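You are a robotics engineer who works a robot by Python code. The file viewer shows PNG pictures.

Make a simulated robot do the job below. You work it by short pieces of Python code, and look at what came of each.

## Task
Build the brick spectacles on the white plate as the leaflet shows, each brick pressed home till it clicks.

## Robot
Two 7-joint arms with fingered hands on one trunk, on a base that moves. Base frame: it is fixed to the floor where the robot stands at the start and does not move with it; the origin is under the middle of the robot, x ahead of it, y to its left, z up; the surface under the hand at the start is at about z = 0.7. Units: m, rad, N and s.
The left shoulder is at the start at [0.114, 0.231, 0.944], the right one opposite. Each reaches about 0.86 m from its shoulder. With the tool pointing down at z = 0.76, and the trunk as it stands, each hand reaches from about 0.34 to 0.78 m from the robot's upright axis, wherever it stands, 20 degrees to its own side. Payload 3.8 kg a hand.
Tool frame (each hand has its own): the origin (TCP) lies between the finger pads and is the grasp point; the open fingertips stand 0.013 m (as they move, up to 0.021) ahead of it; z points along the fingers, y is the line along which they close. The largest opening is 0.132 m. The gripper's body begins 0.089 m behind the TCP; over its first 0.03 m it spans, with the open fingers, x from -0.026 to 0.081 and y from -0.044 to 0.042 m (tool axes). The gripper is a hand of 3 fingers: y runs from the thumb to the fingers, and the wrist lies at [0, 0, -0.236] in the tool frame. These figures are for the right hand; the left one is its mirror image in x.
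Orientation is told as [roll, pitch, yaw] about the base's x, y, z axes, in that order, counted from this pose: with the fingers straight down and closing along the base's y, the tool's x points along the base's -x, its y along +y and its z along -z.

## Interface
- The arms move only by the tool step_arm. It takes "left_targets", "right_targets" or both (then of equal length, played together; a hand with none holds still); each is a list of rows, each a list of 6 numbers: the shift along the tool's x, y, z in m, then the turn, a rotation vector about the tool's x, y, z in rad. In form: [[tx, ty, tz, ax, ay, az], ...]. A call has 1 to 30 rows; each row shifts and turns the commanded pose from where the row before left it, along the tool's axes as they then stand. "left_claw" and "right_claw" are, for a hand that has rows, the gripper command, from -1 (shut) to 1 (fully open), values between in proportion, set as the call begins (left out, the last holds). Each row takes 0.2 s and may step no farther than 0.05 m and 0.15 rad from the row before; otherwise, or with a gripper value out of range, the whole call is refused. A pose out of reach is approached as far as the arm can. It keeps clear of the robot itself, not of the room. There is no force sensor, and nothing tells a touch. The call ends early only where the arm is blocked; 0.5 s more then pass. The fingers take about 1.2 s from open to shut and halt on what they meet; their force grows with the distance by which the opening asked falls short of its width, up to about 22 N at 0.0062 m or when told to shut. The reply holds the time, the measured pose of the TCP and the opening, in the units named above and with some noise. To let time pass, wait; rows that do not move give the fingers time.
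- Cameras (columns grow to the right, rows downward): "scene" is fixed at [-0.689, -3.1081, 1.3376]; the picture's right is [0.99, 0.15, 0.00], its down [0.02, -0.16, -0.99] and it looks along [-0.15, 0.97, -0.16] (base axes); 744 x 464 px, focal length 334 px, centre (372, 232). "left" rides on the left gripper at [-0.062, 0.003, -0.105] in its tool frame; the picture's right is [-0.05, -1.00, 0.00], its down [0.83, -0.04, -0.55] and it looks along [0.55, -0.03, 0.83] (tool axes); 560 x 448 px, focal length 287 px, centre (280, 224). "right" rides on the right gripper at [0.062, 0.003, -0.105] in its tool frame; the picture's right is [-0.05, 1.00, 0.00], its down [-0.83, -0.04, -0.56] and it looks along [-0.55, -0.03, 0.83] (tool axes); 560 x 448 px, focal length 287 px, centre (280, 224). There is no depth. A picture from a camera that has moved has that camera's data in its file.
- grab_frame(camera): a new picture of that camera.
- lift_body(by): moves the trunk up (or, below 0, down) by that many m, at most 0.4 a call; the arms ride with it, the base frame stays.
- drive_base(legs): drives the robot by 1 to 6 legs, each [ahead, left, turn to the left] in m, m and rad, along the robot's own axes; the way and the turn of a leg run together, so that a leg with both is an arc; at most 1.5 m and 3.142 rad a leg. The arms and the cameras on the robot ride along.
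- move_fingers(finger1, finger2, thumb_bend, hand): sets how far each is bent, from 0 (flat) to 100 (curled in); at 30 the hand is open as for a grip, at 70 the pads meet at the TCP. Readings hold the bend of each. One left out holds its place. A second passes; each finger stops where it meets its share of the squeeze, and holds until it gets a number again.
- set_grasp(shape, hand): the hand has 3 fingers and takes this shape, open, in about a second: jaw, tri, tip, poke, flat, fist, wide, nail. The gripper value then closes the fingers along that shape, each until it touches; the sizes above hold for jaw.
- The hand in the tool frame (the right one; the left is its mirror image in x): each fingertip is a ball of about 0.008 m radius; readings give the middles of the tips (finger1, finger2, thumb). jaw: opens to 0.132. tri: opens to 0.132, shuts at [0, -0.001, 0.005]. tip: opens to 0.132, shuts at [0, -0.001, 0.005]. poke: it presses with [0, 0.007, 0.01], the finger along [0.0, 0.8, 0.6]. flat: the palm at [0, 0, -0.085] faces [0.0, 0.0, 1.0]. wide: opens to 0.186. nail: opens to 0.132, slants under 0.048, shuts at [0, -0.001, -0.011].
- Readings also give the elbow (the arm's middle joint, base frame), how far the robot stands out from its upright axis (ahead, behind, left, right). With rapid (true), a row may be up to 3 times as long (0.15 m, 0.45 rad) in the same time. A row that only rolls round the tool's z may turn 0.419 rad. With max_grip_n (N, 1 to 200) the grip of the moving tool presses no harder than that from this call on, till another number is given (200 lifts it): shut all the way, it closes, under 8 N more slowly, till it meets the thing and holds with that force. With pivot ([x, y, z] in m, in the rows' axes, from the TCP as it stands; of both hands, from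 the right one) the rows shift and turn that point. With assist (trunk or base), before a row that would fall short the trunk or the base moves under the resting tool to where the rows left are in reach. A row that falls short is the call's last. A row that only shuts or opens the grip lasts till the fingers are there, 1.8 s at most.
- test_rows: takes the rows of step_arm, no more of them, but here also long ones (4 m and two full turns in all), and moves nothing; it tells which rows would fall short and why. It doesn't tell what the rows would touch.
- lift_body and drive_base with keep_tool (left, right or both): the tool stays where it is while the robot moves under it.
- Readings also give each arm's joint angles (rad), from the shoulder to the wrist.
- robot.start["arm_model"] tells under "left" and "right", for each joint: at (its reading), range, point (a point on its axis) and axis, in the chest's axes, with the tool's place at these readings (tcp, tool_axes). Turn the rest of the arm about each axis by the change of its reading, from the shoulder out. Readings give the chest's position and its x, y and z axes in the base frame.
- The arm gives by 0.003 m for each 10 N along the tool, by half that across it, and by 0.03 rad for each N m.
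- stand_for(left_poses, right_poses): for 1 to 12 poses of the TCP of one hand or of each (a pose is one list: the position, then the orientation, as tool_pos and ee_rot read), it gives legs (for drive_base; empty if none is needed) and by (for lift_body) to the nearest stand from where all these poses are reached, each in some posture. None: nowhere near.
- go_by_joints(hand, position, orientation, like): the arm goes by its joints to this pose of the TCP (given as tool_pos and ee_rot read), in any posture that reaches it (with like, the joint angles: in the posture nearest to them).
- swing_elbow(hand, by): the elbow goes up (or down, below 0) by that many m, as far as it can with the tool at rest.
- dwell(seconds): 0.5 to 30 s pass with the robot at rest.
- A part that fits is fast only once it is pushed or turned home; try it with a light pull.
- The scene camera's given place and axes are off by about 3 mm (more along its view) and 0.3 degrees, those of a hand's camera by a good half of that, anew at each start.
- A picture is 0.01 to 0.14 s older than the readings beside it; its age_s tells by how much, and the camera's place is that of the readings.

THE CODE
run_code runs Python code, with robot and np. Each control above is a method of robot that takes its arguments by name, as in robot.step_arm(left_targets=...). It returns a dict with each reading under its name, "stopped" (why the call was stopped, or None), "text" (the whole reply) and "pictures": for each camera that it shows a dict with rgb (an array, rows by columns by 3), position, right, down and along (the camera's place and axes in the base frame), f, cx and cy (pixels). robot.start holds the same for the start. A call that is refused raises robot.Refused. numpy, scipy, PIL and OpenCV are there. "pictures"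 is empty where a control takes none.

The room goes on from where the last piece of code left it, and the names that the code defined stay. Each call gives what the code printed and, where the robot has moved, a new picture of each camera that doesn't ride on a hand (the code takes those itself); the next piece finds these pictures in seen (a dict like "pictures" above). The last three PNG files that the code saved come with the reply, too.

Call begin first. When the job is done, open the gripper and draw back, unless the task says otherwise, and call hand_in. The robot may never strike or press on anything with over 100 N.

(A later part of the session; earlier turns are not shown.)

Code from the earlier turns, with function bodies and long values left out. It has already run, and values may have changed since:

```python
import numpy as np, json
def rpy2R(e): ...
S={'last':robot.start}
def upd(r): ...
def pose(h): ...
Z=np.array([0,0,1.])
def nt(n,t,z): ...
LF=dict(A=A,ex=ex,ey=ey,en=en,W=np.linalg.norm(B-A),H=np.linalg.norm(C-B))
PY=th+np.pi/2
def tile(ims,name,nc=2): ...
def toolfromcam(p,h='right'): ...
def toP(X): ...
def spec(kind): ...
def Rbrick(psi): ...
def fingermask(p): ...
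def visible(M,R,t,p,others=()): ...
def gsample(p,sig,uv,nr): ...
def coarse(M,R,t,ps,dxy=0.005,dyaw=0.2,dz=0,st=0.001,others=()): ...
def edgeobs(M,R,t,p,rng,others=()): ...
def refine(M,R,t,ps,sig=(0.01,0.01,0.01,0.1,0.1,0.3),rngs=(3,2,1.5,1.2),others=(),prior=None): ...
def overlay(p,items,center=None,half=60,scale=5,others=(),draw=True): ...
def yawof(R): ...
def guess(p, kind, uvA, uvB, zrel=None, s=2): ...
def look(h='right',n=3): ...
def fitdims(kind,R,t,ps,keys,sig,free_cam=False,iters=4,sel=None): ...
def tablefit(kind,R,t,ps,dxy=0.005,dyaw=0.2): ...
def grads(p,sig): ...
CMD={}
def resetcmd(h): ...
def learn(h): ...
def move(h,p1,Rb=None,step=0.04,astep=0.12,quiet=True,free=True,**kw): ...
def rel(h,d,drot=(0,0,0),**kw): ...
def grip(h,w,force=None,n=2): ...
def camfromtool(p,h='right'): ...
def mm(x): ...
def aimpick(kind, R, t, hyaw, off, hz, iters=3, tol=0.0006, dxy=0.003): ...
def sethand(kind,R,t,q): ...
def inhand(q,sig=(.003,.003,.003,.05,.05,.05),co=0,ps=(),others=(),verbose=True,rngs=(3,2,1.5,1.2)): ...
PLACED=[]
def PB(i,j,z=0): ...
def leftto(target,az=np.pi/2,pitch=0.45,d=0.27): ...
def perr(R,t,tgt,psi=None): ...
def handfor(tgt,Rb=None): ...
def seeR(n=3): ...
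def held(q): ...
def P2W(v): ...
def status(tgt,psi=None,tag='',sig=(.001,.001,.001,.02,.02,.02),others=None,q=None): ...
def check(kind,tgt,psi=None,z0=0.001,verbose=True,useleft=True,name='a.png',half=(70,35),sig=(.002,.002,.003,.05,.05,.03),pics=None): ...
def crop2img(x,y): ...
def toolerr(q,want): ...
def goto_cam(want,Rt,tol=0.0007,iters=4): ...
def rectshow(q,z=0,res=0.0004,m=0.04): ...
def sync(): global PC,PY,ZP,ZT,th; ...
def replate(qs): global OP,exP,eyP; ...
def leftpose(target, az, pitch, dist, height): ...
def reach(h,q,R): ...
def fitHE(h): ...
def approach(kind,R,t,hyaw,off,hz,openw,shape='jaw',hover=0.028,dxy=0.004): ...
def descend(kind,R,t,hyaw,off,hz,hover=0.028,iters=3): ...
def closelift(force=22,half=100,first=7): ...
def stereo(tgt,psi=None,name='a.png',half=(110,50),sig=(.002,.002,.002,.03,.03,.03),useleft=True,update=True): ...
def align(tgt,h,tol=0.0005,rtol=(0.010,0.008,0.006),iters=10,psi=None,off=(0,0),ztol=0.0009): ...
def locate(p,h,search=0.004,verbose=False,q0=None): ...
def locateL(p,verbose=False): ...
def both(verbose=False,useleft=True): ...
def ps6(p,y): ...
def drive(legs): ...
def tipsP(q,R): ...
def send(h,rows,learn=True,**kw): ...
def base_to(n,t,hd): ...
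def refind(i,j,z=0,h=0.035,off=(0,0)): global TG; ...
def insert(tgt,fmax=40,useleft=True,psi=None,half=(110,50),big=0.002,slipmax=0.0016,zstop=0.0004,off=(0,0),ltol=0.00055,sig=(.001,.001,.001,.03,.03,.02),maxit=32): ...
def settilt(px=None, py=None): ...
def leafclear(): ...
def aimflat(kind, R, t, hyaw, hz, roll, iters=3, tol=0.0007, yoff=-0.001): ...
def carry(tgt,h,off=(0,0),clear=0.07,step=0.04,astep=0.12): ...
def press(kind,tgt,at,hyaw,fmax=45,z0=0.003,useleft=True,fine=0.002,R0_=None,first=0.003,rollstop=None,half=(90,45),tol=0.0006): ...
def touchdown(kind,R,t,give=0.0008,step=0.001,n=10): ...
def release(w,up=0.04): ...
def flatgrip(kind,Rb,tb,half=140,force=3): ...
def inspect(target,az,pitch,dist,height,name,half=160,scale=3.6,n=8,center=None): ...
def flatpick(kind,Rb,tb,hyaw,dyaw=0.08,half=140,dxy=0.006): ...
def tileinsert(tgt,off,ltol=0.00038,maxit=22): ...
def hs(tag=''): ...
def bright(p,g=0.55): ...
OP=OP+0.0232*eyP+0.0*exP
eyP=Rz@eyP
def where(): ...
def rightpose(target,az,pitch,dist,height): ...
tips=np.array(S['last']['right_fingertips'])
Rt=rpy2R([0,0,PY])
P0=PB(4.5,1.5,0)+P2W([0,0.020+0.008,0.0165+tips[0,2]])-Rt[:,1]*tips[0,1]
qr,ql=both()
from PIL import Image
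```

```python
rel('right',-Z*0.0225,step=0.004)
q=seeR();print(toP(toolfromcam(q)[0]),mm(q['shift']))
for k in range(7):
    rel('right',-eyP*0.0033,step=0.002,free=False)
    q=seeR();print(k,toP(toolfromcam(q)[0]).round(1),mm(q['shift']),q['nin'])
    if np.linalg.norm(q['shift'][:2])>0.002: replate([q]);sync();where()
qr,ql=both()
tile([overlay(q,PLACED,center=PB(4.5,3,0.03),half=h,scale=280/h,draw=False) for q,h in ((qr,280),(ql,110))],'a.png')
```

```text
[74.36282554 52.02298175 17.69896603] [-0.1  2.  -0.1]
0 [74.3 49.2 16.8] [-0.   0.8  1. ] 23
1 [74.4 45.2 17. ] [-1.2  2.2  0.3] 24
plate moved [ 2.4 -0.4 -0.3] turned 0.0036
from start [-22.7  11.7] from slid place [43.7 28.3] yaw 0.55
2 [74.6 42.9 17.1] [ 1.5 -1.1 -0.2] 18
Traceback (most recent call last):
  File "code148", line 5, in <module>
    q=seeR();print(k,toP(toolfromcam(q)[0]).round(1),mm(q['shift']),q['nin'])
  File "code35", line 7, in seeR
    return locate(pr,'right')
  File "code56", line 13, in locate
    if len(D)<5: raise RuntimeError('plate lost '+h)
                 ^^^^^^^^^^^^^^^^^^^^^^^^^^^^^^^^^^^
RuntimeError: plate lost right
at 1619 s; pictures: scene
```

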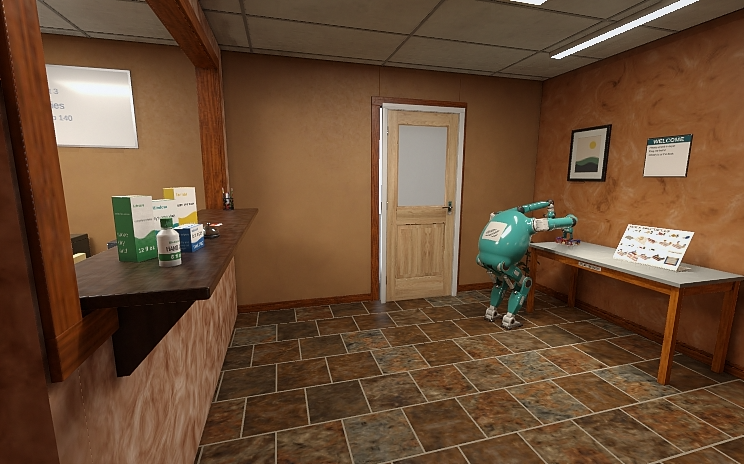

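```python
qr=look();ql=look('left');print(toP(pose('right')[0]),toP(CMD['right'][0]))
tile([overlay(q,PLACED,center=PB(4.5,3,0.03),half=h,scale=280/h,draw=dr) for dr in (False,True) for q,h in ((qr,280),(ql,110))],'a.png',2)
```

```text
[72.93486444 38.57351273 18.21257805] [72.77286337 37.89285919 16.75855147]
at 1620 s; pictures: scene, a.png
```

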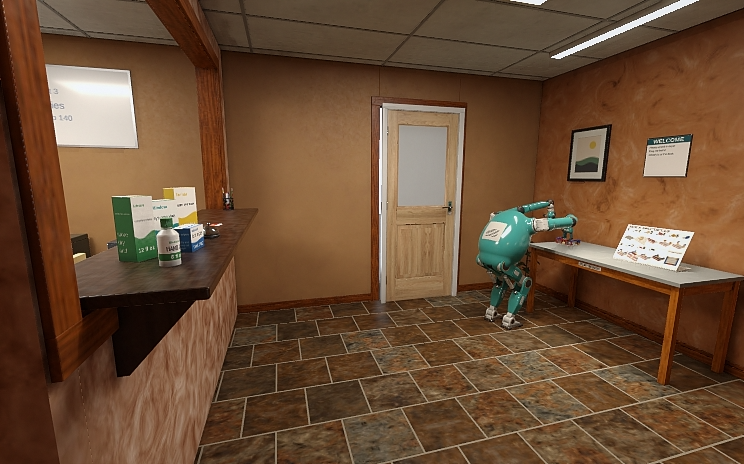

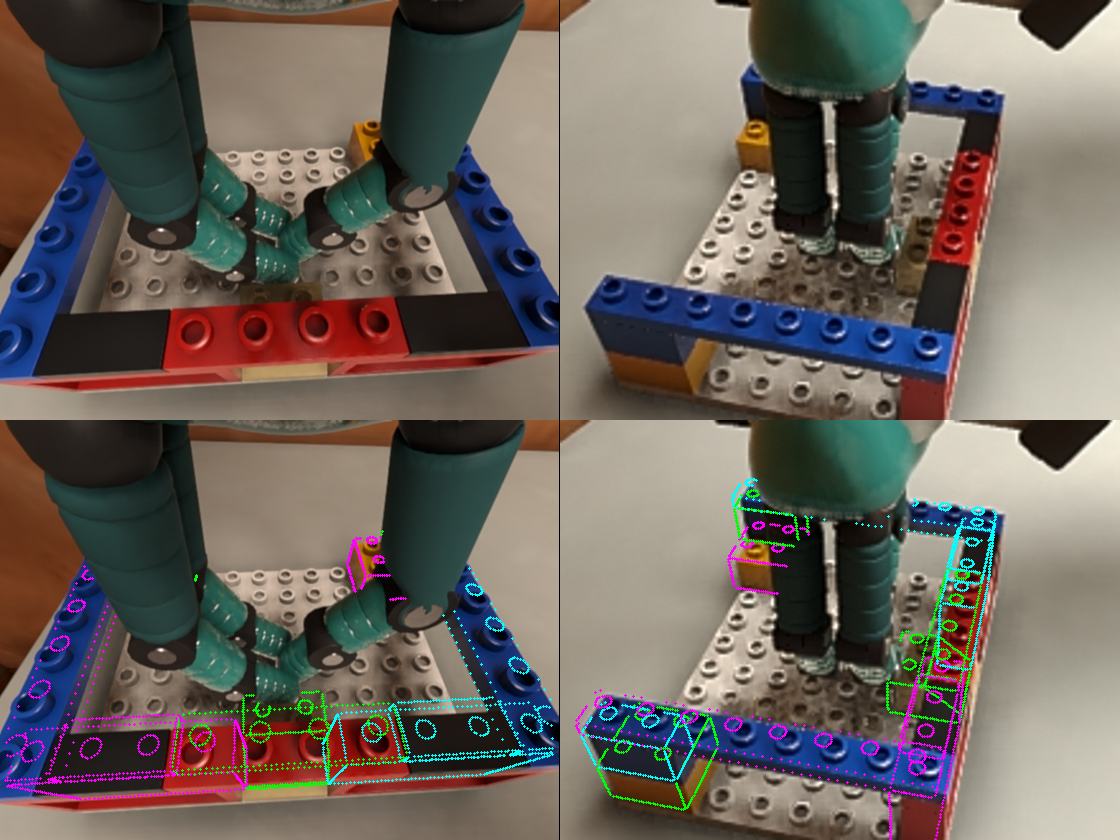

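```python
rel('right',-eyP*0.009,step=0.0015,free=False)
rel('right',eyP*0.008,step=0.003,free=False)
rel('right',Z*0.06,step=0.008,free=False)
OP=OP-eyP*0.0145;sync()
qr=look();ql=look('left')
tile([overlay(q,PLACED,center=PB(4.5,3,0.03),half=h,scale=280/h,draw=dr) for dr in (False,True) for q,h in ((qr,220),(ql,110))],'a.png',2)
try:
    q=seeR();print(mm(q['shift']),q['nin']);replate([q]);sync();where()
except Exception as ex: print(ex)
```

```text
[-0.9 -2.7  0. ] 31
plate moved [-1.9  2.1 -0. ] turned 0.0011
from start [-24.6  -0.5] from slid place [41.8 16. ] yaw 0.551
at 1626 s; pictures: scene, a.png
```

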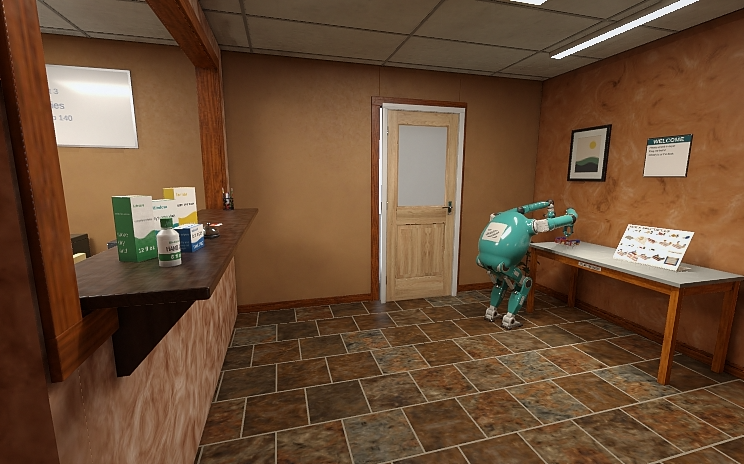

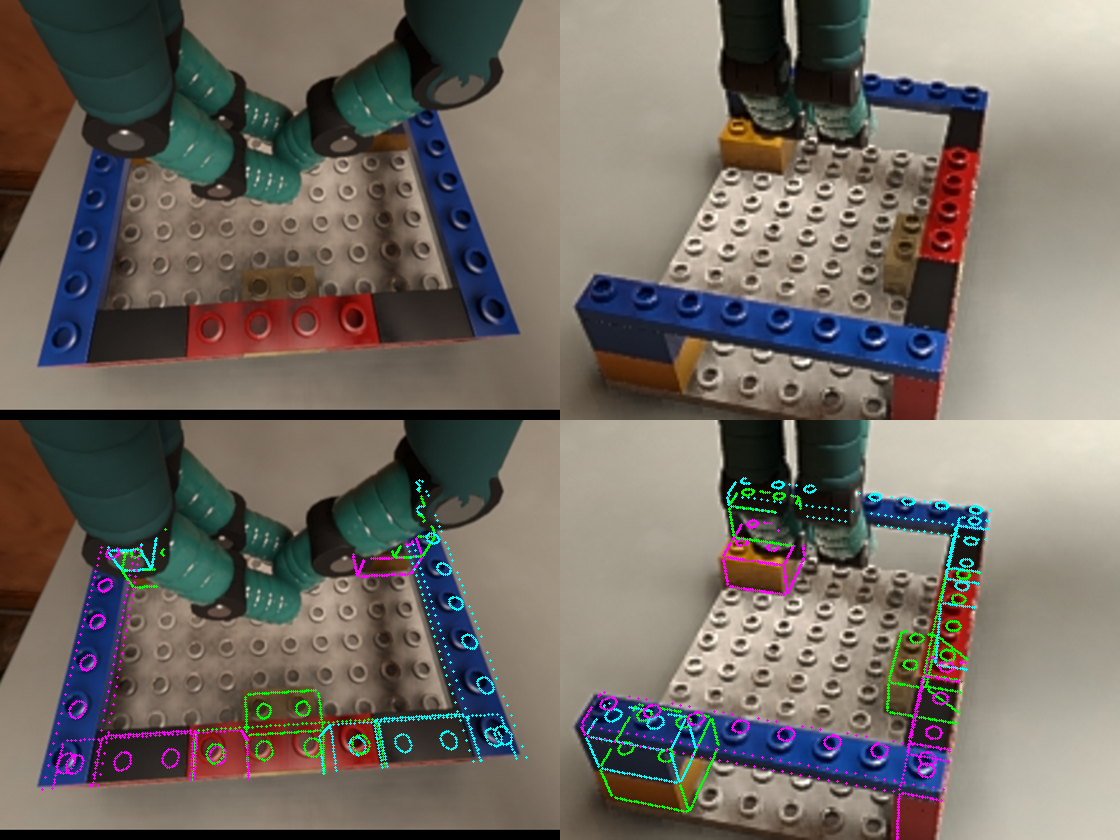

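```python
rel('right',Z*0.05,step=0.02)
grip('right',0.132)
move('right',nt(0.62,-0.33,0.86),rpy2R([0,0,1.0]))
p=inspect(PB(4.5,-0.5,0.025),2.85,0.72,0.17,0.085,'a.png',half=150,scale=4)
rel('left',Z*0.10)
import glob,os
print(sorted(glob.glob('*.png')),os.getcwd())
print({k:(np.round(v,3) if hasattr(v,'shape') else v) for k,v in LF.items()})
```

```text
[array([-57., -44.,  27.]), array([ 154., -107.,   27.]), array([-48., -15.,  54.]), array([163., -78.,  54.])]
['a.png', 'b.png', 'l1.png', 'l2.png', 'l3.png', 'l4.png', 'l5.png', 'l6.png', 'left.png', 'right.png', 'sc.png'] /workdir/runs/start0
{'A': array([ 0.829, -0.229,  0.702]), 'ex': array([ 0.519, -0.855,  0.   ]), 'ey': array([0.427, 0.259, 0.866]), 'en': array([-0.741, -0.449,  0.5  ]), 'W': np.float64(0.426), 'H': np.float64(0.304)}
at 1637 s; pictures: scene, a.png
```

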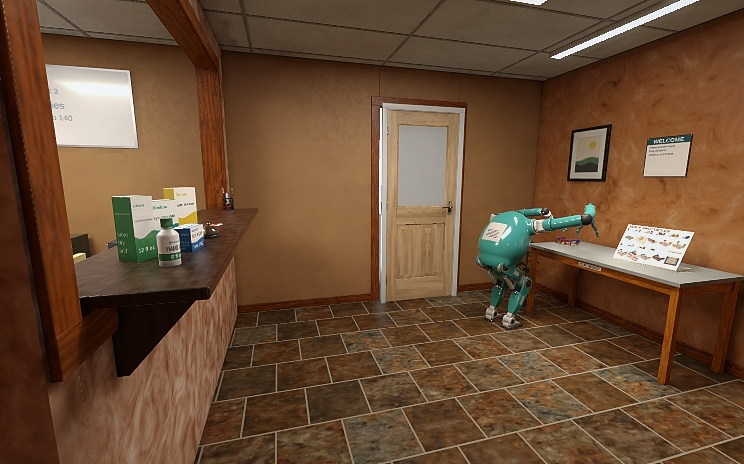

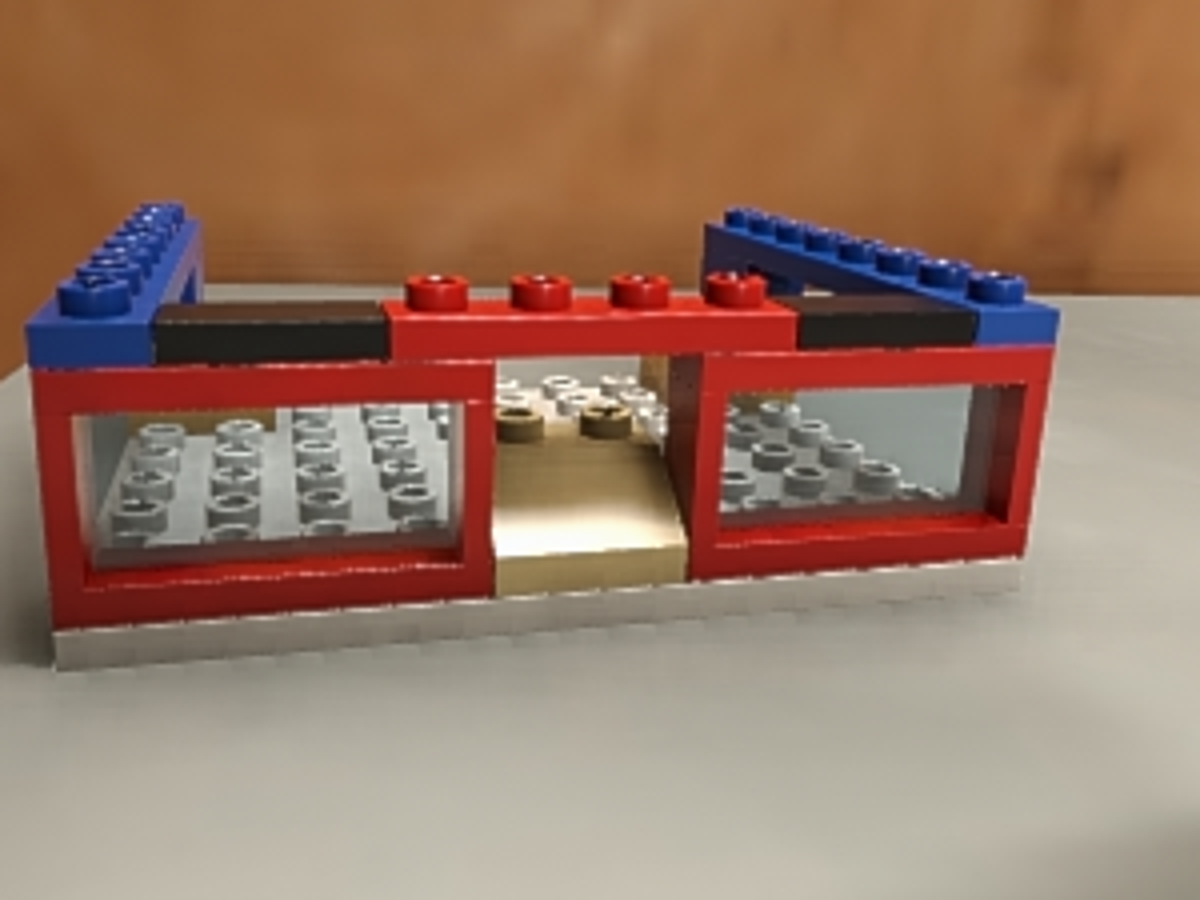

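```python
rel('left',Z*0.05-eyP*0.03)
rel('right',Z*0.04)
upd(robot.dwell(seconds=1))
print(toP(pose('left')[0]),toP(pose('right')[0]),S['last']['left_width'],S['last']['right_width'])
ims=[Image.open(f'l{k}.png').convert('RGB') for k in range(1,7)];print([i.size for i in ims])
W=Image.new('RGB',(1800,1000))
for k,im in enumerate(ims):
    im=im.copy();im.thumbnail((600,500));W.paste(im,((k%3)*600,(k//3)*500))
W.save('a.png')
```

```text
[ 54.20934262 -85.71606013 186.61257805] [ 380.26290456 -128.28887713  189.01257805] 0.1854 0.1317
[(1187, 812), (1187, 812), (1187, 812), (1187, 812), (1187, 812), (1187, 812)]
at 1640 s; pictures: scene, a.png
```

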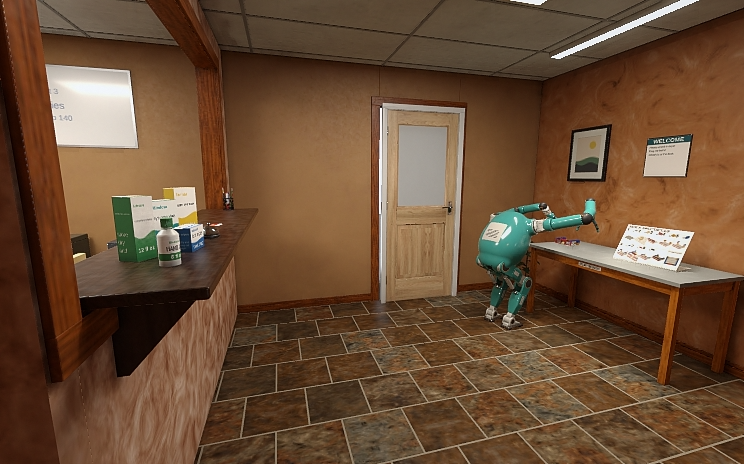

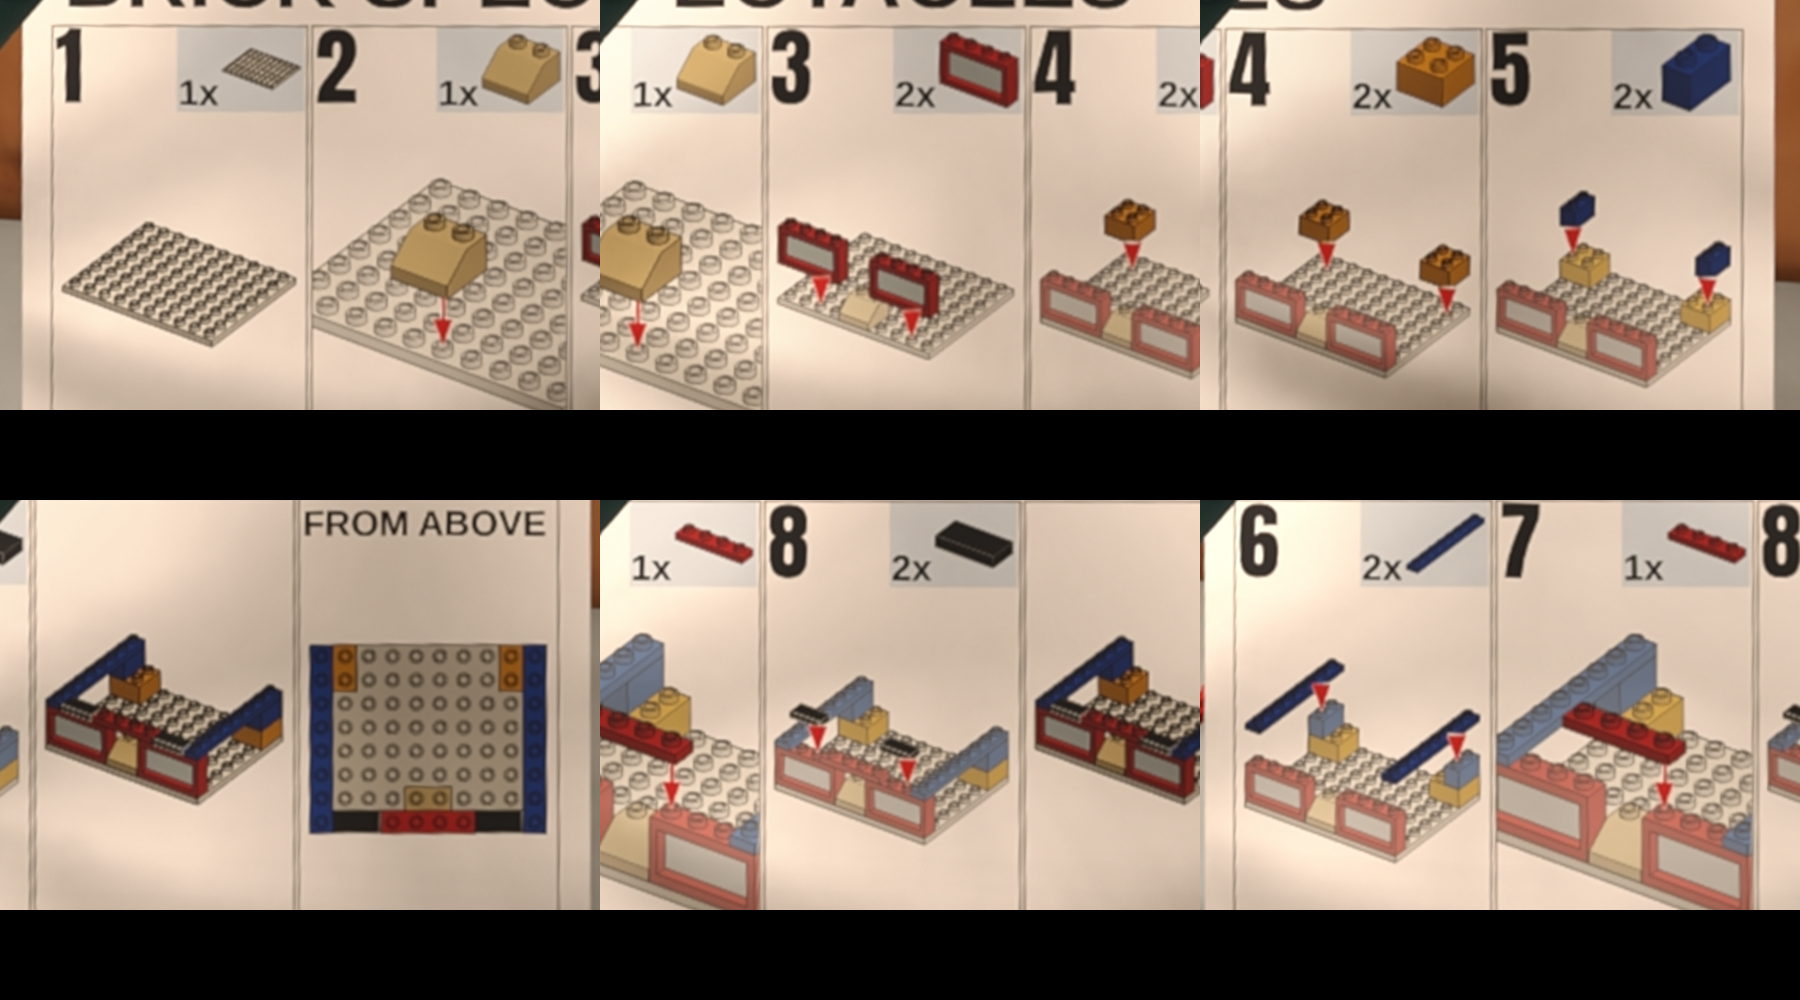

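Request:
hand_in()

```text
Handed in.
```

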